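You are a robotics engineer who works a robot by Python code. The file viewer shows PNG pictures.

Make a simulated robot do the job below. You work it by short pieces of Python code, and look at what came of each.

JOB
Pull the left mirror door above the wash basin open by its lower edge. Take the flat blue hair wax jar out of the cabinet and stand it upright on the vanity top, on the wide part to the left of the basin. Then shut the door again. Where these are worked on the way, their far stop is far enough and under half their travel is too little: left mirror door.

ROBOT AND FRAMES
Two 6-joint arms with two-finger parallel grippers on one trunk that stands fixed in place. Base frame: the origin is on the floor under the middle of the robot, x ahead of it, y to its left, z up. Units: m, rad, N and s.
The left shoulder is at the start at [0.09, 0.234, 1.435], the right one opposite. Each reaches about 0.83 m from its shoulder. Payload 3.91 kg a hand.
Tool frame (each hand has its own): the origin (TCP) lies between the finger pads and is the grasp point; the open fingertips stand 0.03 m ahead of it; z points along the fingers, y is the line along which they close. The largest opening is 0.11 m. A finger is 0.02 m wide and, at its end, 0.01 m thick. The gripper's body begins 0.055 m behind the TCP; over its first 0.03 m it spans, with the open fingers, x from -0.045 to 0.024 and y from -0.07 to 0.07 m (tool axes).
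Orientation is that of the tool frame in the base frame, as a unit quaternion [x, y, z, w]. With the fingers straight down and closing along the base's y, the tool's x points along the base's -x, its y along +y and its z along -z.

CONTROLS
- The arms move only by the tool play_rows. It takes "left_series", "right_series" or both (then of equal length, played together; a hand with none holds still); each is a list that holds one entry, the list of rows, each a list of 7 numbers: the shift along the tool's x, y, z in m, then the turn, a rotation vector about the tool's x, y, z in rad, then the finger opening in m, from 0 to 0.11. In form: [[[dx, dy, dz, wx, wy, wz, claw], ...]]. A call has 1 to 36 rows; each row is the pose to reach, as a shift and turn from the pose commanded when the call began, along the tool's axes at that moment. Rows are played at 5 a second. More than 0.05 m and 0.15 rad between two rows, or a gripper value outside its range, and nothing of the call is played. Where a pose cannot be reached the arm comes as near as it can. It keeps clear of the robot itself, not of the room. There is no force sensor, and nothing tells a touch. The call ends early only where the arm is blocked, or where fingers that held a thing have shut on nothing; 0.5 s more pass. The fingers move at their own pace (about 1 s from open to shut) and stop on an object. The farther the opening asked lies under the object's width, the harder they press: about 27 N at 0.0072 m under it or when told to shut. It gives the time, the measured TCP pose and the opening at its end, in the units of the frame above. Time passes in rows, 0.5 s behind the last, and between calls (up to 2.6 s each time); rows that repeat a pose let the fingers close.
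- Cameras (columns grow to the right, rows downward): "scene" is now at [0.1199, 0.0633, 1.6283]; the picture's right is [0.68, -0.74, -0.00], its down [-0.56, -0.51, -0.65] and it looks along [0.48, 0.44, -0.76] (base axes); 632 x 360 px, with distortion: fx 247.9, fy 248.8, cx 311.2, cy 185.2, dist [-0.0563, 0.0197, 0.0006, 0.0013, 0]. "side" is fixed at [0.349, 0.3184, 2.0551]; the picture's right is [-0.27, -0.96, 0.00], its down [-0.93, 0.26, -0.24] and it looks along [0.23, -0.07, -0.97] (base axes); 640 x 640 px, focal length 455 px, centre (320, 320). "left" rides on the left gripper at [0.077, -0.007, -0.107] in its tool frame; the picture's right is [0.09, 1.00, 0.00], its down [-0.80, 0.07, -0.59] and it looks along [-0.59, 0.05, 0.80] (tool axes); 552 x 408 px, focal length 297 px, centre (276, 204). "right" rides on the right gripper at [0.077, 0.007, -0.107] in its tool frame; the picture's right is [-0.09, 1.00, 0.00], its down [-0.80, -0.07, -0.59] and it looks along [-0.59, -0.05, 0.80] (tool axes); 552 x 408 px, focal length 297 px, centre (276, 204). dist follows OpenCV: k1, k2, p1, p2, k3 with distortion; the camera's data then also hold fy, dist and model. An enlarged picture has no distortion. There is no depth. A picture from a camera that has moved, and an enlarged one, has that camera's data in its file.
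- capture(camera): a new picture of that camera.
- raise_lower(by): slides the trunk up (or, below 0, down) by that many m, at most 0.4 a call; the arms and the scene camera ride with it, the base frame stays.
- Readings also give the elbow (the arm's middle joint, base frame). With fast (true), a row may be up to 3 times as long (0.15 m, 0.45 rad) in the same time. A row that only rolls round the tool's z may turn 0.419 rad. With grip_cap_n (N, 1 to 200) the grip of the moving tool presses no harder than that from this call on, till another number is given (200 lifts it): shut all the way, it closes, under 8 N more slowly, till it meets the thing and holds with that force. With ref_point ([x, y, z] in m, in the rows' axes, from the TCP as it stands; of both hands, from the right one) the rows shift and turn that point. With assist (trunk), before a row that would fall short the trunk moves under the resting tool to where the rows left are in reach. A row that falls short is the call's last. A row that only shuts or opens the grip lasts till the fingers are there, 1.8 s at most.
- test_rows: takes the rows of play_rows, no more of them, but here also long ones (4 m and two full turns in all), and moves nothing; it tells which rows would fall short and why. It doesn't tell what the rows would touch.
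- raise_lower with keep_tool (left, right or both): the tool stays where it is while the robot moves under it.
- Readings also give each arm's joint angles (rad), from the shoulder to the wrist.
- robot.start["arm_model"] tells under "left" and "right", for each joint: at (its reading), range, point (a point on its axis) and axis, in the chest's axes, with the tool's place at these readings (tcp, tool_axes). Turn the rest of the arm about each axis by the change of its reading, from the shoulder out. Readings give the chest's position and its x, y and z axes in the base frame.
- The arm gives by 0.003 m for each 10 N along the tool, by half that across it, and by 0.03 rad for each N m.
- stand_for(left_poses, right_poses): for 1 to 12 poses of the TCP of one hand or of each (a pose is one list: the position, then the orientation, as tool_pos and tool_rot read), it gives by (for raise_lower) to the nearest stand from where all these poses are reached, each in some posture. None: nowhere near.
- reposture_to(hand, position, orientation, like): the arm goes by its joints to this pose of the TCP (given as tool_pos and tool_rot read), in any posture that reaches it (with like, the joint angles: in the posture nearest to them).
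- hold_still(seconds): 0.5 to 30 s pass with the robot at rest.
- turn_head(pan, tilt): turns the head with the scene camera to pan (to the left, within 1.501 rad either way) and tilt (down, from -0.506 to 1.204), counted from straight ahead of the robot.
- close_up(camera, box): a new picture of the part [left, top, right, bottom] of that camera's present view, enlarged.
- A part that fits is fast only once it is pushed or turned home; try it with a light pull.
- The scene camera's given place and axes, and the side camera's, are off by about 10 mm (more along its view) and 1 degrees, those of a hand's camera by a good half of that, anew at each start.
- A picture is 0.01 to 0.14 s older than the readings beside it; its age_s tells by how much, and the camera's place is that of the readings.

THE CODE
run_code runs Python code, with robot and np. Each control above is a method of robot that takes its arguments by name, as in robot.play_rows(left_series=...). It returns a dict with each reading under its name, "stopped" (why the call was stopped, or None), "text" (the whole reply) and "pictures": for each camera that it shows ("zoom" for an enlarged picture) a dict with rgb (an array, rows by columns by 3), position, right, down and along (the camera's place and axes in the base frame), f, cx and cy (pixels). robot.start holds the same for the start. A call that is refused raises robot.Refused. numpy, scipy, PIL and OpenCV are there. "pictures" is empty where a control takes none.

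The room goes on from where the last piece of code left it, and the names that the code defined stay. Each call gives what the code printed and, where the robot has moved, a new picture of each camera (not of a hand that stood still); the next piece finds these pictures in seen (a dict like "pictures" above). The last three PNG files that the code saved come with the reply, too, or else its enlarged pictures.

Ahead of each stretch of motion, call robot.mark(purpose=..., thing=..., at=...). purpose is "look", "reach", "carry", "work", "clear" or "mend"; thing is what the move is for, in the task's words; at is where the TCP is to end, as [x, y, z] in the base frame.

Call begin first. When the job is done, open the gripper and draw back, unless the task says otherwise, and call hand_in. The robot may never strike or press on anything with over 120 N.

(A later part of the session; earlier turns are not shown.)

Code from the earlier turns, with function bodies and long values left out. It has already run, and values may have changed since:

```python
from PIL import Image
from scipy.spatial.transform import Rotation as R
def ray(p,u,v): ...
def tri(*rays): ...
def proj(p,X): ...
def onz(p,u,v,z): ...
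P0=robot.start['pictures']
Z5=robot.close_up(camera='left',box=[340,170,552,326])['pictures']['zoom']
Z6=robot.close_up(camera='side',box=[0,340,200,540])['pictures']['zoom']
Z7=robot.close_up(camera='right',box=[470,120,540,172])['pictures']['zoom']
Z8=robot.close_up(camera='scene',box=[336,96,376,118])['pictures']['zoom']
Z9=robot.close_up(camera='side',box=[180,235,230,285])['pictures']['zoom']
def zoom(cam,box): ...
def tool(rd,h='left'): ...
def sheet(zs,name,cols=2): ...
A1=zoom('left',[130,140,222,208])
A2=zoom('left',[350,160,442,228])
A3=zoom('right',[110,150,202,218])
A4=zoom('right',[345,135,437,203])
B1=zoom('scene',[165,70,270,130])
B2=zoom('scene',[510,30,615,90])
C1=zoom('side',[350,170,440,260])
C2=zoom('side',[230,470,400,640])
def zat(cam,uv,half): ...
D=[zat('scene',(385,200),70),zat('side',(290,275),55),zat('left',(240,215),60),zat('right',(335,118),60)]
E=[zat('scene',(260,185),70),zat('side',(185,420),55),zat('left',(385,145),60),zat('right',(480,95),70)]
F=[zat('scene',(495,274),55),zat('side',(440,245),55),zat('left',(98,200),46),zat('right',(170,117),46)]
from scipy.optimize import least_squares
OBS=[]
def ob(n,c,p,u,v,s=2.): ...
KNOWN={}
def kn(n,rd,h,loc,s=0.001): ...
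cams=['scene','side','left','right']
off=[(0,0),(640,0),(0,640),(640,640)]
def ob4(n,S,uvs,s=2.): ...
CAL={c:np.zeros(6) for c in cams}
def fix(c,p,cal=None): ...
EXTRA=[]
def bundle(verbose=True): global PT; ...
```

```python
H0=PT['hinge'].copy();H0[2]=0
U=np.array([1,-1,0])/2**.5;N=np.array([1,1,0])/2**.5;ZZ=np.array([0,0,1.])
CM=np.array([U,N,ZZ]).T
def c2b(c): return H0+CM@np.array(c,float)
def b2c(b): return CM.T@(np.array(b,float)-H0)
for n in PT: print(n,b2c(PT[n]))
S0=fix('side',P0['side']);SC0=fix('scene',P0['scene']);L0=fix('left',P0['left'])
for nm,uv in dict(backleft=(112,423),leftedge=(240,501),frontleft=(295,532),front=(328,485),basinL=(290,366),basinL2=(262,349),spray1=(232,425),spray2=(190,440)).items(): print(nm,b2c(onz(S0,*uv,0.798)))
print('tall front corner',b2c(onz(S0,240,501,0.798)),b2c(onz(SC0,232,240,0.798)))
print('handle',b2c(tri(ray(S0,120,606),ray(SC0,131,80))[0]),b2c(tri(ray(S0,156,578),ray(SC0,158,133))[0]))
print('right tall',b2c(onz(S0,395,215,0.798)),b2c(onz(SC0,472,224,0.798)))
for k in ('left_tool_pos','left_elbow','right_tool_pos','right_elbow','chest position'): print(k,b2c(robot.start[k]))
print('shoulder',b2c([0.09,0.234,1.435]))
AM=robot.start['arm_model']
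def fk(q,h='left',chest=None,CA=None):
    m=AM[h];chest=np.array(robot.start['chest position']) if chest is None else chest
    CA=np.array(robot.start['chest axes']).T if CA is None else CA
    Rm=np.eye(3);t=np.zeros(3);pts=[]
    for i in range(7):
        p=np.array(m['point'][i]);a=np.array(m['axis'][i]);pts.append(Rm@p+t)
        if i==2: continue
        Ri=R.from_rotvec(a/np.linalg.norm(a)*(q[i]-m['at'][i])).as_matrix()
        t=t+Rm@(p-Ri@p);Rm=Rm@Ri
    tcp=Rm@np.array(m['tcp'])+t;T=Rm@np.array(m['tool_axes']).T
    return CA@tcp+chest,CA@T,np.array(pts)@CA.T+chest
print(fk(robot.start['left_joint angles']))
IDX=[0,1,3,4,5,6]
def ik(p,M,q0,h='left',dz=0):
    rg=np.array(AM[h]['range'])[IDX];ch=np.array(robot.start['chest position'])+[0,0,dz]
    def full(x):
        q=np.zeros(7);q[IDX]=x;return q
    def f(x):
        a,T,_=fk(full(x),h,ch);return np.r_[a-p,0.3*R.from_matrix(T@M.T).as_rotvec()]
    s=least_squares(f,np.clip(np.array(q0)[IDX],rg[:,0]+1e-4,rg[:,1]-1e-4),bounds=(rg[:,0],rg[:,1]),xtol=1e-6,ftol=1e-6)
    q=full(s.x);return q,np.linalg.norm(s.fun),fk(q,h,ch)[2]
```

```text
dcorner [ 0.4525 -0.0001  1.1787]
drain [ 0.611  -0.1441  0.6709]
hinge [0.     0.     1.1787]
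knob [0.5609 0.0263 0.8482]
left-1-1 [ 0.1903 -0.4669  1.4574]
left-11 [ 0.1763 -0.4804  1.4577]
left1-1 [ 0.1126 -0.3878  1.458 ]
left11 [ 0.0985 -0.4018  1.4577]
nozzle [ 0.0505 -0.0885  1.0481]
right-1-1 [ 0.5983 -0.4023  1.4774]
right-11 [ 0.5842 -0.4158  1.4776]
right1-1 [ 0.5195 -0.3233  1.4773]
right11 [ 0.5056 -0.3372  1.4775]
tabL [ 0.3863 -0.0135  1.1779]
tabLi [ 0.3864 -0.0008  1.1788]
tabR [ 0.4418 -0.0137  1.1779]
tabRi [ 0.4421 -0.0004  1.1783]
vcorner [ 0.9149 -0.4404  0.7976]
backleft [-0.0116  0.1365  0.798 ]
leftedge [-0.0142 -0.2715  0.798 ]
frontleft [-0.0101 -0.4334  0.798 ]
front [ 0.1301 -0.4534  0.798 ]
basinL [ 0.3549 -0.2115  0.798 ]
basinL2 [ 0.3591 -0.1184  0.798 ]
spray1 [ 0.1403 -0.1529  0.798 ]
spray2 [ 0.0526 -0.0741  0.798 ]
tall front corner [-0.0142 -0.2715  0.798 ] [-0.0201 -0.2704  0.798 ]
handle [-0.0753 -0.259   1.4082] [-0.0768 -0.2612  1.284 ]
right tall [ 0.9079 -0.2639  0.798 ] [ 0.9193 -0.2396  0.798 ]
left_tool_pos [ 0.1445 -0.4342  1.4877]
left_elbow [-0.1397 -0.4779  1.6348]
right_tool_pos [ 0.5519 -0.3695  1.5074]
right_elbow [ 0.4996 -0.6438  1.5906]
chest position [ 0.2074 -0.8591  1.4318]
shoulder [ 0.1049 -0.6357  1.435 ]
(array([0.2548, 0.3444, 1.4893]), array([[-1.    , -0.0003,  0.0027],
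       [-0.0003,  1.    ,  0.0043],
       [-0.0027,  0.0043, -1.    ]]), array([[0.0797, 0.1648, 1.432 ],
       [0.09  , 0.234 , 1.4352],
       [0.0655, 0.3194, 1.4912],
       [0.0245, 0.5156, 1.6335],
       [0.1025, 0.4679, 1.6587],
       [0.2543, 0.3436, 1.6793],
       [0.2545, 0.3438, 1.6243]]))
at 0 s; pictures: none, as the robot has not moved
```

```python
def oriC(head,pitch=0,roll=0):
    # cabinet frame: heading from +n toward +u (deg), pitch down (deg); roll 0: camera (tool x) up, fingers close horizontally
    h,p=np.radians([head,pitch])
    z=np.array([np.sin(h)*np.cos(p),np.cos(h)*np.cos(p),-np.sin(p)])
    x=np.array([np.sin(h)*np.sin(p),np.cos(h)*np.sin(p),np.cos(p)])
    return CM@np.array([x,np.cross(z,x),z]).T@R.from_rotvec([0,0,np.radians(roll)]).as_matrix()
def doorpt(c,th,hg=np.array([0.,0.,0.])):
    return hg+R.from_rotvec([0,0,-np.radians(th)]).apply(np.array(c,float)-hg)
rng=np.random.default_rng(0)
def allik(p,M,dz=0,n=14,h='left'):
    rg=np.array(AM[h]['range']);out=[]
    for i in range(n):
        q,e,pts=ik(p,M,rng.uniform(rg[:,0],rg[:,1]),h,dz)
        if e<1e-3 and not any(np.abs(q-o[0]).max()<0.05 for o in out): out.append((q,pts))
    return out
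import time;t0=time.time()
for dz in (0,-0.2):
  for th,hd in ((0,-20),(45,10),(88,45)):
    for roll in (90,-90):
        M=oriC(hd,0,roll);p=c2b(doorpt([0.42,-0.007,1.176],th))-0.024*M[:,2]
        for q,pts in allik(p,M,dz,8): print(dz,th,hd,roll,q.round(2),'el',b2c(pts[3]).round(2),'wr',b2c(pts[5]).round(2))
print(time.time()-t0)
for dz in (0,-0.2,-0.4):
  for u,z in ((0.15,1.22),(0.3,1.22),(0.15,1.45),(0.3,1.45)):
    M=oriC(0,10,0);p=c2b([u,0.05,z])
    for q,pts in allik(p,M,dz,4): print(dz,u,z,q.round(2),'el',b2c(pts[3]).round(2),'wr',b2c(pts[5]).round(2))
```

```text
0 0 -20 90 [ 0.92  0.19  0.    0.48 -1.43 -1.15 -2.95] el [ 0.29 -0.41  1.25] wr [ 0.49 -0.21  1.18]
0 0 -20 -90 [ 0.92  0.19  0.    0.48 -1.43 -1.15  0.19] el [ 0.29 -0.41  1.25] wr [ 0.49 -0.21  1.18]
0 0 -20 -90 [ 0.93  0.19  0.    0.48  1.71  1.15 -2.95] el [ 0.29 -0.41  1.25] wr [ 0.49 -0.21  1.18]
0 45 10 90 [-0.28 -0.19  0.    2.2  -1.11 -0.55  2.42] el [ 0.09 -0.74  1.09] wr [ 0.25 -0.51  1.18]
0 45 10 90 [-0.28 -0.19  0.    2.2   2.03  0.55 -0.72] el [ 0.09 -0.74  1.09] wr [ 0.25 -0.51  1.18]
0 45 10 -90 [-0.28 -0.19  0.    2.2   2.03  0.55  2.42] el [ 0.09 -0.74  1.09] wr [ 0.25 -0.51  1.18]
0 45 10 -90 [-0.28 -0.19  0.    2.2  -1.11 -0.55 -0.72] el [ 0.09 -0.74  1.09] wr [ 0.25 -0.51  1.18]
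-0.2 0 -20 90 [ 0.99  0.27  0.    1.03 -1.14 -1.27  2.68] el [ 0.29 -0.38  1.07] wr [ 0.49 -0.21  1.18]
-0.2 0 -20 90 [ 0.99  0.27  0.    1.03  2.01  1.27 -0.46] el [ 0.29 -0.38  1.07] wr [ 0.49 -0.21  1.18]
-0.2 0 -20 -90 [ 0.99  0.27  0.    1.03 -1.14 -1.27 -0.46] el [ 0.29 -0.38  1.07] wr [ 0.49 -0.21  1.18]
-0.2 0 -20 -90 [0.99 0.27 0.   1.03 2.01 1.27 2.68] el [ 0.29 -0.38  1.07] wr [ 0.49 -0.21  1.18]
1.8894290924072266
0 0.15 1.22 [ 0.31  0.89  0.    1.3  -0.29 -0.71 -1.98] el [-0.01 -0.38  1.23] wr [ 0.15 -0.14  1.25]
0 0.3 1.22 [ 0.61  0.58  0.    1.11 -0.56 -0.78 -2.06] el [ 0.13 -0.37  1.21] wr [ 0.3  -0.14  1.25]
0 0.15 1.45 [ 0.57  1.19  0.    1.47  0.19 -1.06 -2.31] el [-0.03 -0.32  1.35] wr [ 0.15 -0.14  1.48]
0 0.3 1.45 [ 0.9   0.76  0.    1.3  -0.2  -1.14 -2.47] el [ 0.14 -0.31  1.31] wr [ 0.3  -0.14  1.48]
-0.2 0.15 1.22 [ 0.51  1.16  0.    1.48  0.14 -1.02 -2.26] el [-0.03 -0.33  1.13] wr [ 0.15 -0.14  1.25]
-0.2 0.3 1.22 [ 0.85  0.75  0.    1.31 -0.22 -1.11 -2.42] el [ 0.13 -0.31  1.1 ] wr [ 0.3  -0.14  1.25]
-0.2 0.15 1.45 [ 1.19  1.15  0.    1.2   0.23 -1.26 -2.78] el [ 0.06 -0.29  1.25] wr [ 0.15 -0.14  1.48]
-0.4 0.15 1.22 [-0.55  2.55  0.    1.15  1.16 -0.41 -1.57] el [ 0.04 -0.41  1.28] wr [ 0.15 -0.14  1.25]
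-0.4 0.3 1.22 [ 1.31  0.8   0.    1.08 -0.15 -1.24 -2.71] el [ 0.18 -0.29  1.03] wr [ 0.3  -0.14  1.25]
at 0 s; pictures: none, as the robot has not moved
```

```python
for dz in (0,-0.1,-0.2,-0.35,-0.5):
  print('dz',dz)
  for th in (0,30,50,60,70,80,88):
    row=[]
    for rel in (15,0,-15,-30,-45,-60,-75,-90):
        M=oriC(th+rel,0,-90);p=c2b(doorpt([0.42,-0.007,1.176],th))-0.024*M[:,2]
        s=allik(p,M,dz,6)
        row.append(f'{rel}:'+('|'.join(sorted({"%.2f,%.2f,%.2f,%.1f"%(q[0],q[1],q[3],abs(q[5])) for q,_ in s})) or '-'))
    print(' ',th,'  '.join(row))
```

```text
dz 0
  0 15:0.53,0.35,1.15,0.5  0:0.64,0.26,1.00,0.8  -15:0.82,0.20,0.68,1.1  -30:-  -45:-  -60:-  -75:-  -90:-
  30 15:-  0:-0.04,0.23,1.99,0.5  -15:0.02,0.04,1.95,0.7  -30:0.11,-0.09,1.84,0.9  -45:0.24,-0.15,1.67,1.1  -60:0.39,-0.14,1.46,1.4  -75:0.57,-0.09,1.20,1.7  -90:-
  50 15:-0.52,0.79,2.13,0.1  0:-0.52,0.56,2.25,0.2  -15:-0.49,0.26,2.31,0.3  -30:-0.44,-0.04,2.31,0.4  -45:-0.37,-0.29,2.24,0.5|-0.37,-0.29,2.25,0.5  -60:-  -75:-  -90:0.07,-0.35,1.83,1.4
  60 15:-0.75,1.02,2.09,0.5  0:-0.78,0.84,2.23,0.3  -15:-0.76,0.57,2.33,0.2  -30:-0.72,0.24,2.39,0.3  -45:-0.66,-0.10,2.39,0.4  -60:-0.59,-0.38,2.34,0.4  -75:-  -90:-
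  70 15:-0.95,1.21,1.97,0.9  0:-1.02,1.10,2.10,0.7  -15:-1.03,0.90,2.23,0.5  -30:-1.00,0.62,2.33,0.4  -45:-0.94,0.29,2.41,0.4  -60:-0.87,-0.05,2.43,0.4  -75:-0.78,-0.34,2.41,0.5  -90:-
  80 15:-1.07,1.31,1.77,1.2  0:-  -15:-  -30:-  -45:-  -60:-1.13,0.42,2.37,0.6  -75:-1.04,0.11,2.42,0.6  -90:-0.92,-0.16,2.44,0.6
  88 15:-1.07,1.33,1.57,1.5  0:-  -15:-  -30:-  -45:-  -60:-  -75:-  -90:-1.13,0.24,2.40,0.8
dz -0.1
  0 15:0.59,0.42,1.38,0.7  0:0.69,0.31,1.25,0.9  -15:0.83,0.24,1.00,1.1  -30:1.07,0.21,0.52,1.3  -45:-  -60:-  -75:-  -90:-
  30 15:0.02,0.62,2.18,0.6  0:0.09,0.35,2.22,0.9  -15:0.16,0.10,2.17,0.9  -30:0.25,-0.07,2.05,1.0  -45:0.36,-0.14,1.88,1.2  -60:0.50,-0.13,1.67,1.5  -75:0.64,-0.08,1.42,1.7  -90:-
  50 15:-0.60,1.29,2.37,0.4  0:-0.49,0.94,2.51,0.5  -15:-  -30:-  -45:-0.20,-0.34,2.51,0.7  -60:-  -75:-  -90:0.21,-0.40,2.04,1.4
  60 15:-  0:-1.05,1.57,2.47,0.9  -15:-  -30:-  -45:-  -60:-  -75:-  -90:-
  70 15:-  0:-  -15:-  -30:-  -45:-  -60:-  -75:-  -90:-
  80 15:-  0:-  -15:-  -30:-  -45:-  -60:-  -75:-  -90:-
  88 15:-  0:-  -15:-  -30:-  -45:-  -60:-  -75:-  -90:-
dz -0.2
  0 15:0.71,0.50,1.50,0.9  0:0.81,0.38,1.37,1.0  -15:0.93,0.29,1.14,1.2  -30:1.12,0.25,0.75,1.4  -45:-  -60:-  -75:-  -90:-
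  30 15:0.21,0.87,2.31,0.9  0:0.32,0.53,2.35,1.2  -15:0.41,0.22,2.31,1.3  -30:0.48,0.00,2.18,1.3  -45:0.57,-0.09,2.00,1.4  -60:0.67,-0.09,1.79,1.5  -75:0.79,-0.04,1.54,1.8  -90:0.92,0.02,1.27,2.0
  50 15:-  0:-  -15:-  -30:-  -45:-  -60:-  -75:-  -90:0.45,-0.37,2.17,1.4
  60 15:-  0:-  -15:-  -30:-  -45:-  -60:-  -75:-  -90:-
  70 15:-  0:-  -15:-  -30:-  -45:-  -60:-  -75:-  -90:-
  80 15:-  0:-  -15:-  -30:-  -45:-  -60:-  -75:-  -90:-
  88 15:-  0:-  -15:-  -30:-  -45:-  -60:-  -75:-  -90:-
dz -0.35
  0 15:0.99,0.60,1.49,1.1  0:1.08,0.46,1.37,1.2  -15:1.19,0.37,1.13,1.3  -30:1.35,0.31,0.75,1.4  -45:-  -60:-  -75:-  -90:-
  30 15:-0.22,2.55,2.26,0.8|0.62,1.16,2.30,1.2  0:0.78,0.78,2.35,1.6  -15:0.87,0.43,2.30,1.8  -30:0.92,0.19,2.18,1.7  -45:0.96,0.07,2.00,1.6  -60:1.02,0.04,1.78,1.7  -75:1.10,0.06,1.54,1.8  -90:1.19,0.11,1.27,2.0
  50 15:-  0:-  -15:-  -30:-  -45:-  -60:-  -75:0.94,-0.21,2.36,1.5  -90:0.95,-0.16,2.17,1.6
  60 15:-  0:-  -15:-  -30:-  -45:-  -60:-  -75:-  -90:-
  70 15:-  0:-  -15:-  -30:-  -45:-  -60:-  -75:-  -90:-
  80 15:-  0:-  -15:-  -30:-  -45:-  -60:-  -75:-  -90:-
  88 15:-  0:-  -15:-  -30:-  -45:-  -60:-  -75:-  -90:-
dz -0.5
  0 15:1.36,0.63,1.26,1.2  0:1.43,0.51,1.13,1.3  -15:1.54,0.42,0.85,1.3  -30:-  -45:-  -60:-  -75:-  -90:-
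  30 15:1.15,1.09,2.06,1.5  0:1.26,0.81,2.10,1.8  -15:1.32,0.55,2.06,2.0  -30:1.35,0.35,1.95,1.9  -45:1.37,0.23,1.78,1.8  -60:1.40,0.17,1.57,1.8  -75:1.46,0.17,1.32,1.8  -90:1.54,0.20,1.02,1.9
  50 15:-  0:-  -15:0.72,2.40,2.39,0.9|1.36,1.32,2.43,1.9  -30:-  -45:-  -60:-  -75:1.43,0.10,2.11,1.8|1.43,0.10,2.12,1.8  -90:1.40,0.08,1.94,1.8
  60 15:-  0:-  -15:-  -30:1.13,2.19,2.49,1.3|1.52,1.54,2.51,2.0  -45:-  -60:-  -75:-  -90:1.50,0.11,2.26,1.8
  70 15:-  0:-  -15:-  -30:-  -45:-  -60:-  -75:-  -90:-
  80 15:-  0:-  -15:-  -30:-  -45:-  -60:-  -75:-  -90:-
  88 15:-  0:-  -15:-  -30:-  -45:-  -60:-  -75:-  -90:-
at 0 s; pictures: none, as the robot has not moved
```

```python
G1=zoom('scene',[0,220,160,360]);G2=zoom('side',[0,400,280,640]);G3=zoom('left',[340,0,552,160])
def onn(p,u,v,n):
    o,d=ray(p,u,v);return b2c(o+d*(n-(o-H0)@N)/(d@N))
def onu(p,u,v,uu):
    o,d=ray(p,u,v);return b2c(o+d*(uu-(o-H0)@U)/(d@U))
print(onn(SC0,0,70,-0.25),onn(SC0,15,83,-0.25),onn(SC0,0,0,-0.25))
for uu in (-0.3,-0.4,-0.5): print(onu(SC0,0,320,uu),onu(SC0,10,303,uu),onu(SC0,33,307,uu),onu(SC0,22,327,uu))
for rel in (10,15,25,35):
  for roll,q0 in ((-90,[0.53,0.35,0,1.15,-1,-0.5,-0.3]),(90,[0.53,0.35,0,1.15,2,0.5,-0.3])):
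    q=np.array(q0);print('rel',rel,roll)
    for th in np.arange(0,90.1,2):
        M=oriC(th+rel,0,roll);p=c2b(doorpt([0.42,-0.007,1.176],th))-0.024*M[:,2]
        q,e,pts=ik(p,M,q)
        if th%10==0: print('  ',th,q.round(2),round(e,4),'el',b2c(pts[3]).round(2),'wr',b2c(pts[5]).round(2))
```

```text
0.97] 0.0 el [ 0.   -0.56  1.11] wr [ 0.22 -0.38  1.18]
   40.0 [-0.29  0.51  0.    2.12  0.02 -0.23 -1.09] 0.0 el [-0.08 -0.58  1.13] wr [ 0.15 -0.41  1.18]
   50.0 [-0.52  0.72  0.    2.18 -2.49 -0.04  1.57] 0.0 el [-0.17 -0.59  1.2 ] wr [ 0.08 -0.43  1.18]
   60.0 [-0.77  0.97  0.    2.14 -2.73 -0.41  1.9 ] 0.0 el [-0.22 -0.58  1.3 ] wr [ 0.   -0.44  1.18]
   70.0 [-0.98  1.19  0.    2.01 -2.74 -0.81  1.94] 0.0 el [-0.24 -0.55  1.38] wr [-0.07 -0.43  1.18]
   80.0 [-1.11  1.3   0.    1.81 -2.84 -1.18  1.99] 0.0 el [-0.24 -0.53  1.42] wr [-0.15 -0.41  1.18]
   90.0 [-1.15  1.4   0.    1.58 -2.86 -1.5   2.05] 0.0306 el [-0.23 -0.51  1.45] wr [-0.21 -0.38  1.19]
rel 10 90
   0.0 [ 0.56  0.31  0.    1.11  2.03  0.62 -0.19] 0.0 el [ 0.18 -0.43  1.16] wr [ 0.38 -0.22  1.18]
   10.0 [ 0.34  0.3   0.    1.48  2.3   0.55 -0.49] 0.0 el [ 0.13 -0.48  1.12] wr [ 0.34 -0.28  1.18]
   20.0 [ 0.14  0.31  0.    1.76  2.59  0.47 -0.75] 0.0 el [ 0.07 -0.52  1.1 ] wr [ 0.29 -0.34  1.18]
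   30.0 [-0.07  0.36  0.    1.97  2.86  0.37 -0.95] 0.0035 el [ 0.   -0.56  1.1 ] wr [ 0.22 -0.38  1.17]
   40.0 [-0.31  0.52  0.    2.1   2.86  0.16 -0.79] 0.0184 el [-0.09 -0.59  1.14] wr [ 0.14 -0.41  1.17]
   50.0 [-0.51  0.7   0.    2.18  2.86 -0.01 -0.66] 0.0067 el [-0.16 -0.59  1.2 ] wr [ 0.08 -0.43  1.18]
   60.0 [-0.66  0.78  0.    2.16  2.86 -0.26 -0.66] 0.0474 el [-0.19 -0.6   1.24] wr [ 0.04 -0.45  1.16]
   70.0 [-0.75  0.85  0.    1.99  2.86 -0.65 -0.69] 0.0852 el [-0.21 -0.61  1.27] wr [-0.02 -0.44  1.13]
   80.0 [-0.76  0.96  0.    1.65  2.86 -1.19 -0.74] 0.1029 el [-0.22 -0.58  1.29] wr [-0.11 -0.4   1.1 ]
   90.0 [-0.75  1.07  0.    1.28  2.86 -1.68 -0.81] 0.0881 el [-0.22 -0.55  1.32] wr [-0.21 -0.35  1.11]
rel 15 -90
   0.0 [ 0.53  0.35  0.    1.15 -1.03 -0.52 -0.23] 0.0 el [ 0.17 -0.43  1.16] wr [ 0.36 -0.21  1.18]
   10.0 [ 0.32  0.34  0.    1.5  -0.72 -0.47 -0.55] 0.0 el [ 0.11 -0.47  1.13] wr [ 0.32 -0.27  1.18]
   20.0 [ 0.12  0.36  0.    1.76 -0.39 -0.4  -0.84] 0.0 el [ 0.06 -0.51  1.11] wr [ 0.27 -0.33  1.18]
   30.0 [-0.08  0.44  0.    1.96 -0.05 -0.31 -1.09] 0.0 el [-0.01 -0.54  1.11] wr [ 0.21 -0.37  1.18]
   40.0 [-0.29  0.58  0.    2.09  0.35 -0.16 -1.35] 0.0 el [-0.09 -0.56  1.15] wr [ 0.14 -0.4   1.18]
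   50.0 [-0.5   0.77  0.    2.18  2.12 -0.04 -3.  ] 0.0158 el [-0.17 -0.57  1.21] wr [ 0.08 -0.42  1.18]
   60.0 [-0.63  0.87  0.    2.28  2.14 -0.08 -3.  ] 0.0717 el [-0.2  -0.58  1.25] wr [ 0.06 -0.45  1.2 ]
   70.0 [-0.73  0.94  0.    2.32  2.14 -0.15 -3.  ] 0.1354 el [-0.22 -0.58  1.28] wr [ 0.04 -0.46  1.21]
   80.0 [-0.77  1.02  0.    2.28  2.17 -0.32 -3.  ] 0.2021 el [-0.23 -0.56  1.31] wr [ 0.02 -0.45  1.21]
   90.0 [-0.33  1.14  0.    1.09  2.86 -1.87 -3.  ] 0.2405 el [-0.17 -0.46  1.29] wr [-0.14 -0.2   1.16]
rel 15 90
   0.0 [ 0.53  0.35  0.    1.15  2.11  0.52 -0.23] 0.0 el [ 0.17 -0.43  1.16] wr [ 0.36 -0.21  1.18]
   10.0 [ 0.32  0.34  0.    1.5   2.42  0.47 -0.55] 0.0 el [ 0.11 -0.47  1.13] wr [ 0.32 -0.27  1.18]
   20.0 [ 0.12  0.36  0.    1.76  2.75  0.4  -0.84] 0.0 el [ 0.06 -0.51  1.11] wr [ 0.27 -0.33  1.18]
   30.0 [-0.09  0.41  0.    1.93  2.86  0.25 -0.89] 0.0196 el [-0.01 -0.55  1.11] wr [ 0.21 -0.37  1.16]
   40.0 [-0.33  0.61  0.    2.07  2.86  0.06 -0.7 ] 0.0246 el [-0.11 -0.57  1.16] wr [ 0.13 -0.4   1.17]
   50.0 [-0.51  0.77  0.    2.14  2.86 -0.11 -0.6 ] 0.0058 el [-0.17 -0.57  1.21] wr [ 0.08 -0.42  1.18]
   60.0 [-0.64  0.84  0.    2.09  2.86 -0.37 -0.62] 0.0455 el [-0.2  -0.58  1.24] wr [ 0.03 -0.43  1.16]
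   70.0 [-0.72  0.91  0.    1.91  2.86 -0.78 -0.66] 0.0786 el [-0.21 -0.58  1.27] wr [-0.03 -0.41  1.13]
   80.0 [-0.74  1.01  0.    1.61  2.86 -1.28 -0.72] 0.0901 el [-0.22 -0.56  1.3 ] wr [-0.11 -0.37  1.11]
   90.0 [-0.74  1.11  0.    1.29  2.86 -1.72 -0.8 ] 0.0723 el [-0.22 -0.54  1.33] wr [-0.2  -0.33  1.12]
rel 25 -90
   0.0 [ 0.49  0.42  0.    1.18 -0.84 -0.33 -0.35] 0.0 el [ 0.14 -0.42  1.16] wr [ 0.33 -0.2   1.18]
   10.0 [ 0.29  0.43  0.    1.49 -0.38 -0.3  -0.78] 0.0 el [ 0.08 -0.46  1.13] wr [ 0.29 -0.26  1.18]
   20.0 [ 0.1   0.47  0.    1.73  0.09 -0.26 -1.19] 0.0 el [ 0.03 -0.49  1.12] wr [ 0.24 -0.3   1.18]
   30.0 [-0.08  0.56  0.    1.9   0.67 -0.2  -1.66] 0.0 el [-0.04 -0.52  1.14] wr [ 0.18 -0.34  1.18]
   40.0 [-0.28  0.71  0.    2.01  1.82 -0.15 -2.7 ] 0.0 el [-0.11 -0.53  1.17] wr [ 0.12 -0.37  1.18]
   50.0 [-0.44  0.85  0.    2.12  2.2  -0.19 -3.  ] 0.0343 el [-0.17 -0.54  1.22] wr [ 0.08 -0.39  1.19]
   60.0 [-0.55  0.93  0.    2.2   2.23 -0.27 -3.  ] 0.0884 el [-0.19 -0.54  1.26] wr [ 0.06 -0.41  1.2 ]
   70.0 [-0.6   1.    0.    2.19  2.26 -0.43 -3.  ] 0.148 el [-0.2  -0.54  1.28] wr [ 0.05 -0.41  1.21]
   80.0 [-0.45  1.1   0.    1.81  2.53 -1.08 -3.  ] 0.2026 el [-0.18 -0.49  1.29] wr [ 0.02 -0.3   1.19]
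   90.0 [-0.28  1.13  0.    1.08  2.86 -2.01 -3.  ] 0.2216 el [-0.16 -0.45  1.29] wr [-0.12 -0.19  1.16]
rel 25 90
   0.0 [ 0.49  0.42  0.    1.18  2.31  0.33 -0.35] 0.0 el [ 0.14 -0.42  1.16] wr [ 0.33 -0.2   1.18]
   10.0 [ 0.29  0.43  0.    1.49  2.76  0.3  -0.78] 0.0 el [ 0.08 -0.46  1.13] wr [ 0.29 -0.26  1.18]
   20.0 [ 0.09  0.43  0.    1.7   2.86  0.19 -0.87] 0.0241 el [ 0.03 -0.5   1.12] wr [ 0.25 -0.31  1.16]
   30.0 [-0.13  0.54  0.    1.85  2.86  0.   -0.74] 0.0452 el [-0.05 -0.53  1.13] wr [ 0.17 -0.34  1.15]
   40.0 [-0.28  0.71  0.    2.01  1.82 -0.15  0.44] 0.0 el [-0.11 -0.53  1.17] wr [ 0.12 -0.37  1.18]
   50.0 [-0.48  0.89  0.    2.04  2.86 -0.32 -0.51] 0.002 el [-0.18 -0.54  1.23] wr [ 0.06 -0.38  1.18]
   60.0 [-0.59  0.94  0.    1.97  2.86 -0.61 -0.55] 0.0368 el [-0.2  -0.55  1.26] wr [ 0.02 -0.38  1.16]
   70.0 [-0.66  1.01  0.    1.79  2.86 -1.01 -0.61] 0.0602 el [-0.21 -0.55  1.29] wr [-0.04 -0.37  1.14]
   80.0 [-0.7   1.09  0.    1.55  2.86 -1.42 -0.69] 0.0627 el [-0.22 -0.53  1.32] wr [-0.12 -0.34  1.13]
   90.0 [-0.75  1.19  0.    1.32  2.86 -1.78 -0.79] 0.0412 el [-0.22 -0.52  1.35] wr [-0.2  -0.31  1.14]
rel 35 -90
   0.0 [ 0.46  0.49  0.    1.16 -0.39 -0.13 -0.73] 0.0 el [ 0.11 -0.41  1.17] wr [ 0.3  -0.18  1.18]
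   10.0 [ 0.28  0.51  0.    1.45  0.46 -0.16 -1.52] 0.0 el [ 0.06 -0.44  1.15] wr [ 0.26 -0.23  1.18]
   20.0 [ 0.11  0.57  0.    1.66  1.09 -0.2  -2.07] 0.0 el [ 0.01 -0.47  1.14] wr [ 0.22 -0.27  1.18]
   30.0 [-0.07  0.66  0.    1.81  1.71 -0.25 -2.6 ] 0.0 el [-0.06 -0.49  1.15] wr [ 0.17 -0.31  1.18]
   40.0 [-0.24  0.79  0.    1.93  2.21 -0.33 -3.  ] 0.0085 el [-0.12 -0.51  1.19] wr [ 0.12 -0.33  1.18]
   50.0 [-0.37  0.91  0.    2.04  2.28 -0.39 -3.  ] 0.0488 el [-0.16 -0.51  1.23] wr [ 0.09 -0.36  1.2 ]
   60.0 [-0.44  0.99  0.    2.07  2.33 -0.53 -3.  ] 0.0985 el [-0.18 -0.51  1.26] wr [ 0.07 -0.36  1.21]
   70.0 [-0.42  1.06  0.    1.95  2.44 -0.87 -3.  ] 0.1492 el [-0.18 -0.49  1.27] wr [ 0.05 -0.33  1.2 ]
   80.0 [-0.33  1.1   0.    1.59  2.62 -1.47 -3.  ] 0.187 el [-0.17 -0.47  1.28] wr [ 0.   -0.25  1.18]
   90.0 [-0.26  1.12  0.    1.2   2.79 -2.01 -3.  ] 0.2035 el [-0.16 -0.45  1.28] wr [-0.08 -0.2   1.17]
rel 35 90
   0.0 [ 0.46  0.49  0.    1.16  2.76  0.13 -0.73] 0.0 el [ 0.11 -0.41  1.17] wr [ 0.3  -0.18  1.18]
   10.0 [ 0.27  0.47  0.    1.41  2.86  0.08 -0.83] 0.0273 el [ 0.07 -0.45  1.14] wr [ 0.27 -0.24  1.16]
   20.0 [ 0.11  0.57  0.    1.66  1.09 -0.2   1.07] 0.0 el [ 0.01 -0.47  1.14] wr [ 0.22 -0.27  1.18]
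   30.0 [-0.07  0.66  0.    1.81  1.71 -0.25  0.54] 0.0 el [-0.06 -0.49  1.15] wr [ 0.17 -0.31  1.18]
   40.0 [-0.25  0.79  0.    1.91  2.34 -0.35  0.  ] 0.0 el [-0.12 -0.51  1.19] wr [ 0.11 -0.33  1.18]
   50.0 [-0.43  0.95  0.    1.93  2.8  -0.54 -0.39] 0.0 el [-0.17 -0.52  1.25] wr [ 0.05 -0.34  1.18]
   60.0 [-0.54  1.03  0.    1.86  2.86 -0.83 -0.5 ] 0.0216 el [-0.2  -0.52  1.28] wr [ 0.01 -0.34  1.16]
   70.0 [-0.62  1.09  0.    1.72  2.86 -1.18 -0.57] 0.0371 el [-0.21 -0.52  1.3 ] wr [-0.05 -0.33  1.15]
   80.0 [-0.68  1.17  0.    1.54  2.86 -1.53 -0.67] 0.0342 el [-0.22 -0.51  1.33] wr [-0.12 -0.31  1.15]
   90.0 [-0.75  1.26  0.    1.36  2.86 -1.83 -0.78] 0.0107 el [-0.22 -0.5   1.37] wr [-0.18 -0.29  1.17]
at 0 s; pictures: 033_zoom.png, 034_zoom.png, 035_zoom.png
```

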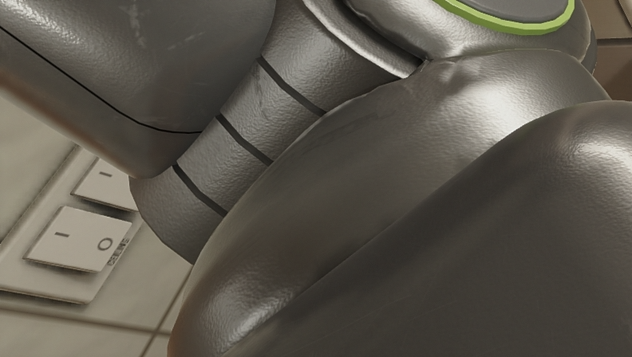

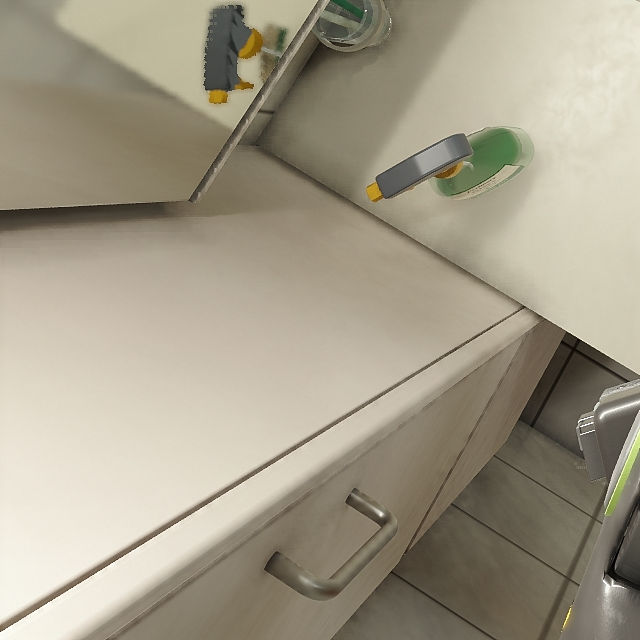

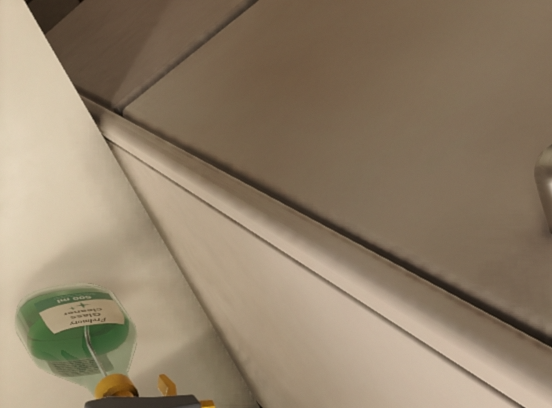

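```python
print(onn(SC0,0,70,-0.25),onn(SC0,15,83,-0.25),onn(SC0,0,0,-0.25))
for uu in (-0.3,-0.4,-0.5): print(onu(SC0,0,320,uu),onu(SC0,10,303,uu),onu(SC0,33,307,uu),onu(SC0,22,327,uu))
for relend in (-60,-75):
    q=np.array([0.92,0.19,0,0.48,-1.43,-1.15,0.19]);print(relend)
    for th in np.arange(0,86.1,2):
        rel=-20+(relend+20)*np.clip((th-15)/65,0,1.2)
        M=oriC(th+rel,0,-90);p=c2b(doorpt([0.42,-0.007,1.176],th))-0.022*M[:,2]
        q,e,pts=ik(p,M,q)
        if th%10==0 or th>80: print('  ',th,round(th+rel),q.round(2),round(e,4),'el',b2c(pts[3]).round(2),'wr',b2c(pts[5]).round(2))
from scipy.spatial.transform import Slerp
def path(p0,M0,p1,M1,n,via=None):
    sl=Slerp([0,1],R.from_matrix([M0,M1]));out=[]
    for i in range(1,n+1):
        t=i/n
        p=p0+(p1-p0)*t if via is None else (1-t)**2*p0+2*t*(1-t)*via+t*t*p1
        out.append((p,sl(t).as_matrix()))
    return out
def sim(poses,q,dz=0,every=2):
    for i,(p,M) in enumerate(poses):
        q,e,pts=ik(p,M,q,dz=dz)
        if i%every==0 or i==len(poses)-1: print(i,q.round(2),round(e,3),'el',b2c(pts[3]).round(2),'wr',b2c(pts[5]).round(2),'tcp',b2c(p).round(2))
    return q
p0,M0=tool(robot.start)
MG=oriC(-20,0,-90);pG=c2b([0.42,-0.007,1.176])-0.022*MG[:,2]
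pre=pG-0.07*MG[:,2]
print(R.from_matrix(MG@M0.T).magnitude())
W=path(p0,M0,pre,MG,20)
sim(W,robot.start['left_joint angles'],every=1)
```

```text
[-0.3096 -0.25    1.4271] [-0.3061 -0.25    1.403 ] [-0.2091 -0.25    1.5297]
[-0.3    -0.6052  1.1433] [-0.3    -0.5791  1.1479] [-0.3    -0.5756  1.1037] [-0.3    -0.6091  1.099 ]
[-0.4    -0.5831  1.055 ] [-0.4    -0.5521  1.0604] [-0.4    -0.548   1.0081] [-0.4    -0.5876  1.0026]
[-0.5    -0.5609  0.9666] [-0.5    -0.5252  0.9729] [-0.5    -0.5204  0.9126] [-0.5    -0.5661  0.9062]
-60
   0.0 -20 [ 0.93  0.19  0.    0.47 -1.43 -1.15  0.2 ] 0.0 el [ 0.29 -0.41  1.25] wr [ 0.49 -0.21  1.18]
   10.0 -10 [ 0.56  0.12  0.    1.19 -1.34 -1.06 -0.19] 0.0 el [ 0.23 -0.48  1.15] wr [ 0.45 -0.29  1.18]
   20.0 -3 [ 0.33  0.03  0.    1.57 -1.3  -0.96 -0.38] 0.0 el [ 0.19 -0.54  1.11] wr [ 0.4  -0.36  1.18]
   30.0 1 [ 0.11 -0.08  0.    1.84 -1.3  -0.85 -0.52] 0.0 el [ 0.16 -0.62  1.09] wr [ 0.36 -0.43  1.18]
   40.0 5 [-0.12 -0.19  0.    2.07 -1.26 -0.68 -0.62] 0.0 el [ 0.13 -0.7   1.09] wr [ 0.3  -0.49  1.18]
   50.0 8 [-0.38 -0.23  0.    2.26 -1.15 -0.5  -0.69] 0.0 el [ 0.08 -0.78  1.11] wr [ 0.23 -0.54  1.18]
   60.0 12 [-0.64 -0.15  0.    2.39 -1.12 -0.37 -0.55] 0.0 el [ 0.01 -0.82  1.14] wr [ 0.16 -0.57  1.18]
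   70.0 16 [-0.89  0.1   0.    2.43 -1.46 -0.38  0.04] 0.0 el [-0.1  -0.83  1.2 ] wr [ 0.08 -0.6   1.18]
   80.0 20 [-1.13  0.42  0.    2.37 -1.82 -0.59  0.68] 0.0 el [-0.2  -0.8   1.29] wr [-0.01 -0.61  1.18]
   82.0 21 [-1.15  0.48  0.    2.34 -1.86 -0.64  0.77] 0.004 el [-0.21 -0.79  1.31] wr [-0.02 -0.61  1.17]
   84.0 22 [-1.15  0.51  0.    2.3  -1.89 -0.68  0.83] 0.0146 el [-0.21 -0.78  1.31] wr [-0.03 -0.61  1.17]
   86.0 22 [-1.15  0.55  0.    2.25 -1.93 -0.72  0.9 ] 0.0245 el [-0.22 -0.77  1.32] wr [-0.04 -0.6   1.16]
-75
   0.0 -20 [ 0.93  0.19  0.    0.47 -1.43 -1.15  0.2 ] 0.0 el [ 0.29 -0.41  1.25] wr [ 0.49 -0.21  1.18]
   10.0 -10 [ 0.56  0.12  0.    1.19 -1.34 -1.06 -0.19] 0.0 el [ 0.23 -0.48  1.15] wr [ 0.45 -0.29  1.18]
   20.0 -4 [ 0.34  0.02  0.    1.55 -1.32 -0.98 -0.37] 0.0 el [ 0.19 -0.54  1.11] wr [ 0.41 -0.36  1.18]
   30.0 -3 [ 0.14 -0.1   0.    1.81 -1.36 -0.9  -0.48] 0.0 el [ 0.17 -0.62  1.09] wr [ 0.37 -0.43  1.18]
   40.0 -1 [-0.08 -0.23  0.    2.03 -1.4  -0.75 -0.55] 0.0 el [ 0.15 -0.7   1.09] wr [ 0.32 -0.49  1.18]
   50.0 0 [-0.33 -0.33  0.    2.21 -1.4  -0.57 -0.56] 0.0 el [ 0.12 -0.78  1.11] wr [ 0.26 -0.54  1.18]
   60.0 2 [-0.59 -0.34  0.    2.35 -1.39 -0.42 -0.47] 0.0 el [ 0.08 -0.84  1.14] wr [ 0.2  -0.58  1.18]
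   70.0 3 [-0.83 -0.17  0.    2.43 -1.47 -0.42 -0.15] 0.0 el [-0.01 -0.87  1.18] wr [ 0.12 -0.61  1.18]
   80.0 5 [-1.04  0.12  0.    2.42 -1.63 -0.58  0.29] 0.0 el [-0.12 -0.85  1.24] wr [ 0.05 -0.63  1.18]
   82.0 5 [-1.07  0.19  0.    2.41 -1.66 -0.62  0.38] 0.0 el [-0.14 -0.85  1.26] wr [ 0.03 -0.63  1.18]
   84.0 6 [-1.11  0.26  0.    2.4  -1.68 -0.67  0.46] 0.0 el [-0.16 -0.84  1.27] wr [ 0.02 -0.63  1.18]
   86.0 6 [-1.15  0.32  0.    2.38 -1.69 -0.72  0.53] 0.0 el [-0.18 -0.83  1.29] wr [ 0.   -0.63  1.18]
1.6199916795788554
0 [ 0.43  2.38  0.    2.25  2.41 -1.48  0.54] 0.0 el [-0.11 -0.51  1.68] wr [ 0.17 -0.43  1.66] tcp [ 0.16 -0.42  1.47]
1 [ 0.27  2.53  0.    2.26  2.38 -1.3   0.46] 0.0 el [-0.07 -0.53  1.72] wr [ 0.19 -0.43  1.64] tcp [ 0.18 -0.4   1.46]
2 [ 0.18  2.57  0.    2.27  2.29 -1.2   0.47] 0.012 el [-0.05 -0.52  1.73] wr [ 0.2  -0.42  1.62] tcp [ 0.19 -0.38  1.44]
3 [ 0.11  2.57  0.    2.28  2.17 -1.13  0.51] 0.028 el [-0.04 -0.51  1.73] wr [ 0.2  -0.41  1.61] tcp [ 0.21 -0.37  1.43]
4 [ 0.04  2.57  0.    2.29  2.04 -1.06  0.56] 0.045 el [-0.03 -0.5   1.73] wr [ 0.21 -0.4   1.59] tcp [ 0.22 -0.35  1.41]
5 [-0.03  2.57  0.    2.3   1.91 -1.    0.61] 0.061 el [-0.02 -0.49  1.72] wr [ 0.21 -0.4   1.57] tcp [ 0.24 -0.33  1.39]
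6 [-0.11  2.57  0.    2.3   1.76 -0.95  0.68] 0.079 el [-0.01 -0.48  1.72] wr [ 0.21 -0.39  1.55] tcp [ 0.25 -0.31  1.38]
7 [-0.18  2.57  0.    2.3   1.61 -0.91  0.76] 0.097 el [ 0.   -0.47  1.72] wr [ 0.21 -0.38  1.53] tcp [ 0.27 -0.3   1.36]
8 [-0.25  2.57  0.    2.3   1.44 -0.88  0.85] 0.115 el [ 0.01 -0.45  1.71] wr [ 0.21 -0.38  1.51] tcp [ 0.28 -0.28  1.35]
9 [-0.32  2.57  0.    2.29  1.28 -0.87  0.93] 0.133 el [ 0.02 -0.44  1.71] wr [ 0.21 -0.37  1.5 ] tcp [ 0.3  -0.26  1.33]
10 [-0.39  2.57  0.    2.28  1.12 -0.87  1.01] 0.152 el [ 0.03 -0.43  1.7 ] wr [ 0.2  -0.36  1.48] tcp [ 0.31 -0.25  1.32]
11 [-0.46  2.57  0.    2.26  0.97 -0.88  1.09] 0.172 el [ 0.04 -0.42  1.7 ] wr [ 0.2  -0.36  1.46] tcp [ 0.33 -0.23  1.3 ]
12 [-0.52  2.57  0.    2.24  0.82 -0.89  1.16] 0.191 el [ 0.04 -0.41  1.69] wr [ 0.2  -0.35  1.45] tcp [ 0.34 -0.21  1.29]
13 [-0.58  2.57  0.    2.22  0.68 -0.92  1.21] 0.211 el [ 0.05 -0.4   1.68] wr [ 0.19 -0.34  1.43] tcp [ 0.36 -0.2   1.27]
14 [-0.64  2.57  0.    2.19  0.56 -0.95  1.26] 0.232 el [ 0.06 -0.39  1.67] wr [ 0.19 -0.33  1.42] tcp [ 0.37 -0.18  1.25]
15 [-0.7   2.57  0.    2.16  0.44 -0.98  1.29] 0.253 el [ 0.06 -0.39  1.66] wr [ 0.18 -0.33  1.41] tcp [ 0.39 -0.16  1.24]
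16 [-0.75  2.57  0.    2.13  0.33 -1.01  1.32] 0.274 el [ 0.07 -0.38  1.65] wr [ 0.18 -0.32  1.39] tcp [ 0.41 -0.14  1.22]
17 [-0.81  2.57  0.    2.1   0.23 -1.04  1.33] 0.295 el [ 0.07 -0.37  1.65] wr [ 0.17 -0.31  1.38] tcp [ 0.42 -0.13  1.21]
18 [-0.85  2.57  0.    2.06  0.14 -1.07  1.34] 0.317 el [ 0.07 -0.37  1.64] wr [ 0.17 -0.3   1.37] tcp [ 0.44 -0.11  1.19]
19 [-0.9   2.57  0.    2.03  0.05 -1.1   1.34] 0.339 el [ 0.08 -0.36  1.63] wr [ 0.16 -0.29  1.36] tcp [ 0.45 -0.09  1.18]
at 0 s; pictures: none, as the robot has not moved
```

```python
def jsim(q0,q1,n=12,dz=0):
    ch=np.array(robot.start['chest position'])+[0,0,dz]
    a0=fk(q0,chest=ch)[0];a1=fk(q1,chest=ch)[0];d=(a1-a0)/np.linalg.norm(a1-a0)
    for t in np.linspace(0,1,n+1):
        q=np.array(q0)*(1-t)+np.array(q1)*t;a,T,pts=fk(q,chest=ch)
        print(round(t,2),'tip',b2c(a+0.03*T[:,2]).round(2),'wr',b2c(pts[5]).round(2),'el',b2c(pts[3]).round(2),'off',round(np.linalg.norm(np.cross(a-a0,d)),3),'z',(CM.T@T[:,2]).round(1))
qs=robot.start['left_joint angles']
pre=pG-0.06*MG[:,2]
qpre,e,_=ik(pre,MG,[0.92,0.19,0,0.48,-1.43,-1.15,0.19]);print(qpre,e)
jsim(qs,qpre)
def rows_from(p0,M0,poses,claws):
    if np.isscalar(claws): claws=[claws]*len(poses)
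    return [[float(x) for x in np.r_[M0.T@(p-p0),R.from_matrix(M0.T@M).as_rotvec(),c]] for (p,M),c in zip(poses,claws)]
print(robot.test_rows(left_series=[rows_from(p0,M0,W,0.04)])['text'])
```

```text
[ 0.8014  0.0956  0.      0.7604 -1.4399 -1.242   0.0321] 8.518576500697852e-12
0.0 tip [ 0.14 -0.44  1.46] wr [ 0.14 -0.44  1.68] el [-0.14 -0.48  1.63] off 0.0 z [-0.  0. -1.]
0.08 tip [ 0.17 -0.35  1.47] wr [ 0.13 -0.39  1.68] el [-0.14 -0.44  1.59] off 0.067 z [ 0.2  0.2 -1. ]
0.17 tip [ 0.2  -0.26  1.49] wr [ 0.13 -0.34  1.68] el [-0.13 -0.4   1.55] off 0.135 z [ 0.3  0.4 -0.9]
0.25 tip [ 0.21 -0.17  1.5 ] wr [ 0.13 -0.29  1.66] el [-0.11 -0.36  1.5 ] off 0.197 z [ 0.4  0.6 -0.7]
0.33 tip [ 0.2  -0.09  1.49] wr [ 0.13 -0.24  1.63] el [-0.08 -0.34  1.45] off 0.247 z [ 0.3  0.7 -0.6]
0.42 tip [ 0.2  -0.02  1.46] wr [ 0.15 -0.19  1.59] el [-0.04 -0.32  1.41] off 0.282 z [ 0.2  0.8 -0.6]
0.5 tip [0.19 0.03 1.42] wr [ 0.18 -0.15  1.53] el [ 0.   -0.31  1.36] off 0.299 z [ 0.1  0.8 -0.5]
0.58 tip [0.19 0.06 1.36] wr [ 0.21 -0.13  1.47] el [ 0.05 -0.31  1.32] off 0.297 z [-0.1  0.9 -0.5]
0.67 tip [0.21 0.07 1.31] wr [ 0.26 -0.12  1.41] el [ 0.1  -0.32  1.28] off 0.276 z [-0.2  0.8 -0.5]
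0.75 tip [0.24 0.06 1.26] wr [ 0.32 -0.12  1.34] el [ 0.15 -0.34  1.25] off 0.236 z [-0.4  0.8 -0.4]
0.83 tip [0.29 0.04 1.22] wr [ 0.38 -0.15  1.28] el [ 0.2  -0.37  1.23] off 0.178 z [-0.4  0.8 -0.3]
0.92 tip [ 0.35 -0.    1.19] wr [ 0.45 -0.2   1.22] el [ 0.25 -0.4   1.21] off 0.099 z [-0.4  0.9 -0.1]
1.0 tip [ 0.44 -0.06  1.18] wr [ 0.51 -0.26  1.18] el [ 0.29 -0.45  1.2 ] off 0.0 z [-0.3  0.9  0. ]
left hand would fall short: row 3, 4, 5, 6, 7, 8, 9, 10, 11, 12, 13, 14, 15, 16, 17, 18, 19, 20 (row 3: joint 2 at its end (1 is at the shoulder); short by 0.022 m and 0.07 rad; another posture of the arm reaches the last pose; with assist the robot looks for a place from which the rows are in reach)
at 0 s; pictures: scene, side
```

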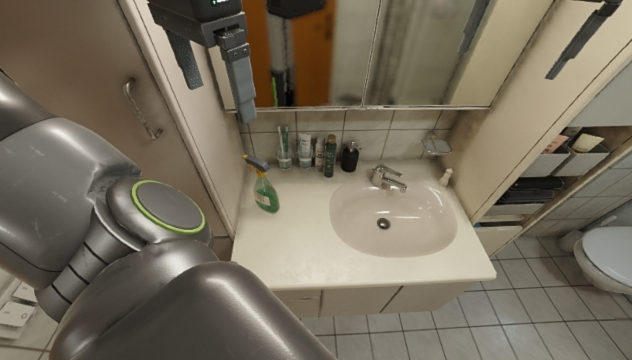

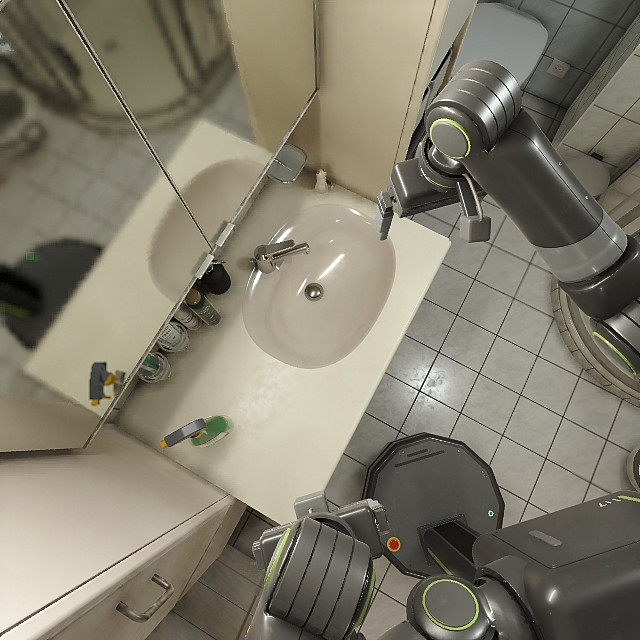

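```python
BOX={'wall':([-2,-3,0],[-0.30,1,3]),'tall':([-1,-0.27,0],[-0.012,1,2.2]),'handle':([-0.09,-0.29,1.27],[-0.06,0,1.42]),
'cab':([0,0,1.155],[0.91,1,2.0]),'van':([-0.014,-0.455,0],[0.92,1,0.8]),'spray':([0.04,-0.19,0.8],[0.16,-0.07,1.065]),'back':([0.08,0.0,0.8],[0.52,0.2,1.05]),'tap':([0.53,-0.13,0.8],[0.7,0.05,0.92]),'tallR':([0.9,-0.27,0],[1.4,1,2.2])}
def bd(P,lo,hi):
    d=np.maximum(np.array(lo)-P,P-np.array(hi));return np.linalg.norm(np.maximum(d,0),axis=1)+np.minimum(d.max(1),0)
def grid(xs,ys,zs): return np.array([[x,y,z] for x in xs for y in ys for z in zs])
def grip_pts(w):
    return np.vstack([grid([-.01,.01],[-w/2-.01,-w/2,w/2,w/2+.01],[.03,.015]),grid([-.011,.011],[-w/2-.016,w/2+.016],[0,-.025,-.05]),
      grid([-.024,.024],[-.07,-.035,0,.035,.07],[-.055,-.085,-.11]),grid([-.045],[-.02,.02],[-.075]),grid([-.068],[-.02,.02],[-.09,-.125]),grid([.06,.105],[-.027,.013],[-.097,-.135])])
def body(q,dz=0,w=0.04):
    a,T,pts=fk(q,chest=np.array(robot.start['chest position'])+[0,0,dz])
    g=a+grip_pts(w)@T.T
    up=np.linspace(pts[1],pts[3],8);fo=np.linspace(pts[3],pts[5],8)
    P=np.vstack([g,up,fo,[pts[6]]]);r=np.r_[np.zeros(len(g)),[.06]*8,np.linspace(.055,.045,7),.055,.045]
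    lab=['grip']*len(g)+['upper']*8+['fore']*7+['wrist']*2
    return (P-H0)@CM,r,lab
def clear(q,dz=0,w=0.04,th=None,skip=()):
    P,r,lab=body(q,dz,w);out={}
    B=dict(BOX);B['rhand']=([0.47,-0.48,1.47+dz],[0.64,-0.29,1.78+dz])
    for k,(lo,hi) in B.items():
        if k in skip: continue
        d=bd(P,lo,hi)-r;i=d.argmin();out[k]=(d[i],lab[i])
    if th is not None:
        d=bd(R.from_rotvec([0,0,np.radians(th)]).apply(P),[0,-0.002,1.172],[0.455,0.02,2.0])-r;i=d.argmin();out['door']=(d[i],lab[i])
    return out
def worst(o,n=2): return [(k,round(float(v[0]),3),v[1]) for k,v in sorted(o.items(),key=lambda kv:kv[1][0])[:n]]
qs=np.array(qs)
best=[]
for it in range(700):
    qm=np.array([rng.uniform(-.1,.7),rng.uniform(0,.9),0,rng.uniform(1.3,2.3),rng.uniform(-1.5,1),rng.uniform(-1.6,-.7),rng.uniform(-1.2,.5)])
    Q=np.vstack([np.linspace(qs,qm,9),np.linspace(qm,qpre,6)[1:]])
    tc=np.array([fk(q)[0] for q in Q]);L=np.linalg.norm(np.diff(tc,axis=0),axis=1).sum()
    if L>0.72: continue
    Ts=[fk(q)[1] for q in Q];A=sum(R.from_matrix(a.T@b).magnitude() for a,b in zip(Ts,Ts[1:]))
    c=min(min(v[0] for v in clear(q,w=0.11).values()) for q in Q[:9])
    best.append((L+0.08*A+3*max(0,0.07-c),L,A,c,qm))
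best.sort(key=lambda b:b[0])
for b in best[:6]: print(np.round(b[:4],3),b[4].round(2))
jsim(qs,best[0][4],8)
```

```text
[ 1.102  0.661  2.471 -0.011] [ 0.26  0.48  0.    2.15 -0.29 -1.49 -0.27]
[ 1.114  0.628  2.778 -0.018] [ 0.38  0.29  0.    2.23 -0.44 -1.57 -0.09]
[ 1.119  0.665  2.674 -0.01 ] [ 0.2   0.29  0.    2.2  -0.79 -1.21 -0.58]
[ 1.128  0.686  2.337 -0.015] [ 0.38  0.53  0.    1.9  -0.17 -1.48 -0.32]
[ 1.131  0.691  2.747 -0.003] [ 0.18  0.67  0.    2.17  0.18 -1.25 -0.37]
[ 1.132  0.633  3.116 -0.013] [ 0.28  0.4   0.    2.17 -0.37 -1.15  0.23]
0.0 tip [ 0.14 -0.44  1.46] wr [ 0.14 -0.44  1.68] el [-0.14 -0.48  1.63] off 0.0 z [-0.  0. -1.]
0.12 tip [ 0.17 -0.37  1.43] wr [ 0.15 -0.4   1.65] el [-0.13 -0.43  1.58] off 0.026 z [ 0.1  0.2 -1. ]
0.25 tip [ 0.2 -0.3  1.4] wr [ 0.16 -0.37  1.61] el [-0.12 -0.38  1.52] off 0.044 z [ 0.2  0.3 -0.9]
0.38 tip [ 0.24 -0.25  1.37] wr [ 0.17 -0.35  1.56] el [-0.1  -0.35  1.45] off 0.055 z [ 0.3  0.4 -0.8]
0.5 tip [ 0.27 -0.21  1.35] wr [ 0.19 -0.33  1.51] el [-0.07 -0.34  1.38] off 0.061 z [ 0.4  0.6 -0.7]
0.62 tip [ 0.29 -0.18  1.32] wr [ 0.2  -0.32  1.46] el [-0.04 -0.34  1.31] off 0.059 z [ 0.4  0.7 -0.6]
0.75 tip [ 0.3  -0.16  1.3 ] wr [ 0.22 -0.33  1.41] el [-0.01 -0.37  1.24] off 0.049 z [ 0.4  0.8 -0.5]
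0.88 tip [ 0.31 -0.15  1.27] wr [ 0.25 -0.34  1.36] el [ 0.03 -0.4   1.19] off 0.029 z [ 0.3  0.9 -0.4]
1.0 tip [ 0.3  -0.16  1.24] wr [ 0.27 -0.36  1.32] el [ 0.06 -0.45  1.14] off 0.0 z [ 0.1  0.9 -0.4]
at 0 s; pictures: none, as the robot has not moved
```

```python
best=[]
for it in range(900):
    qm=np.array([rng.uniform(-.45,.15),rng.uniform(0.2,1.3),0,rng.uniform(1.9,2.4),rng.uniform(-1.,1.3),rng.uniform(-1.4,-.6),rng.uniform(-1.6,.5)])
    Q=np.vstack([np.linspace(qs,qm,9),np.linspace(qm,qpre,6)[1:]])
    Fk=[fk(q) for q in Q]
    tc=np.array([f[0] for f in Fk]);L=np.linalg.norm(np.diff(tc,axis=0),axis=1).sum()
    if L>0.75: continue
    Ts=[f[1] for f in Fk];A=sum(R.from_matrix(a.T@b).magnitude() for a,b in zip(Ts,Ts[1:]))
    c=min(min(v[0] for v in clear(q,w=0.11).values()) for q in Q[:9])
    best.append((L+0.08*A+3*max(0,0.07-c),L,A,c,qm))
best.sort(key=lambda b:b[0])
for b in best[:6]: print(np.round(b[:4],3),b[4].round(2))
qm=best[0][4]
jsim(qs,qm,8)
for q in np.linspace(qs,qm,9): print(worst(clear(q,w=.11)))
print(b2c(tri(ray(fix('side',G2),327,592),ray(SC0,126,87))[0]),b2c(tri(ray(fix('side',G2),390,522),ray(SC0,153,137))[0]))
G4=zoom('scene',[90,55,250,146]);G5=zoom('side',[460,160,640,340])
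```

```text
[ 1.115  0.679  2.724 -0.003] [ 0.1   0.56  0.    2.32 -0.04 -1.4   0.12]
[ 1.121  0.654  3.099 -0.003] [ 0.08  0.43  0.    2.36 -0.35 -1.02 -0.44]
[ 1.121  0.658  3.036 -0.003] [ 0.09  0.23  0.    2.31 -0.7  -0.98 -0.62]
[ 1.122  0.658  2.964 -0.005] [ 0.14  0.49  0.    2.33 -0.05 -1.35 -0.82]
[1.124 0.692 2.85  0.002] [-0.02  0.4   0.    2.25 -0.41 -1.   -0.6 ]
[ 1.136  0.654  3.328 -0.002] [ 0.05  0.38  0.    2.37 -0.37 -0.93 -0.86]
0.0 tip [ 0.14 -0.44  1.46] wr [ 0.14 -0.44  1.68] el [-0.14 -0.48  1.63] off 0.0 z [-0.  0. -1.]
0.12 tip [ 0.17 -0.38  1.42] wr [ 0.15 -0.41  1.64] el [-0.13 -0.43  1.59] off 0.024 z [ 0.1  0.1 -1. ]
0.25 tip [ 0.2  -0.33  1.38] wr [ 0.16 -0.38  1.59] el [-0.12 -0.38  1.53] off 0.038 z [ 0.2  0.2 -1. ]
0.38 tip [ 0.23 -0.28  1.35] wr [ 0.17 -0.36  1.55] el [-0.11 -0.36  1.46] off 0.043 z [ 0.3  0.3 -0.9]
0.5 tip [ 0.27 -0.25  1.32] wr [ 0.18 -0.35  1.49] el [-0.09 -0.35  1.39] off 0.043 z [ 0.4  0.4 -0.8]
0.62 tip [ 0.29 -0.23  1.29] wr [ 0.19 -0.35  1.44] el [-0.07 -0.35  1.32] off 0.04 z [ 0.5  0.5 -0.7]
0.75 tip [ 0.31 -0.22  1.27] wr [ 0.2  -0.36  1.4 ] el [-0.05 -0.38  1.25] off 0.034 z [ 0.5  0.6 -0.6]
0.88 tip [ 0.32 -0.21  1.24] wr [ 0.21 -0.37  1.35] el [-0.02 -0.42  1.19] off 0.021 z [ 0.5  0.7 -0.5]
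1.0 tip [ 0.31 -0.21  1.23] wr [ 0.22 -0.4   1.32] el [ 0.01 -0.47  1.14] off 0.0 z [ 0.4  0.8 -0.4]
[('wall', 0.099, 'upper'), ('tall', 0.144, 'fore')]
[('tall', 0.097, 'upper'), ('wall', 0.107, 'upper')]
[('tall', 0.054, 'upper'), ('handle', 0.085, 'upper')]
[('handle', 0.019, 'upper'), ('tall', 0.027, 'upper')]
[('handle', -0.003, 'upper'), ('tall', 0.017, 'upper')]
[('handle', 0.005, 'upper'), ('tall', 0.025, 'upper')]
[('handle', 0.033, 'upper'), ('tall', 0.05, 'upper')]
[('tall', 0.089, 'upper'), ('handle', 0.098, 'upper')]
[('tall', 0.143, 'upper'), ('handle', 0.169, 'fore')]
[-0.0697 -0.293   1.4117] [-0.0727 -0.2901  1.2953]
at 0 s; pictures: 038_zoom.png, 039_zoom.png
```

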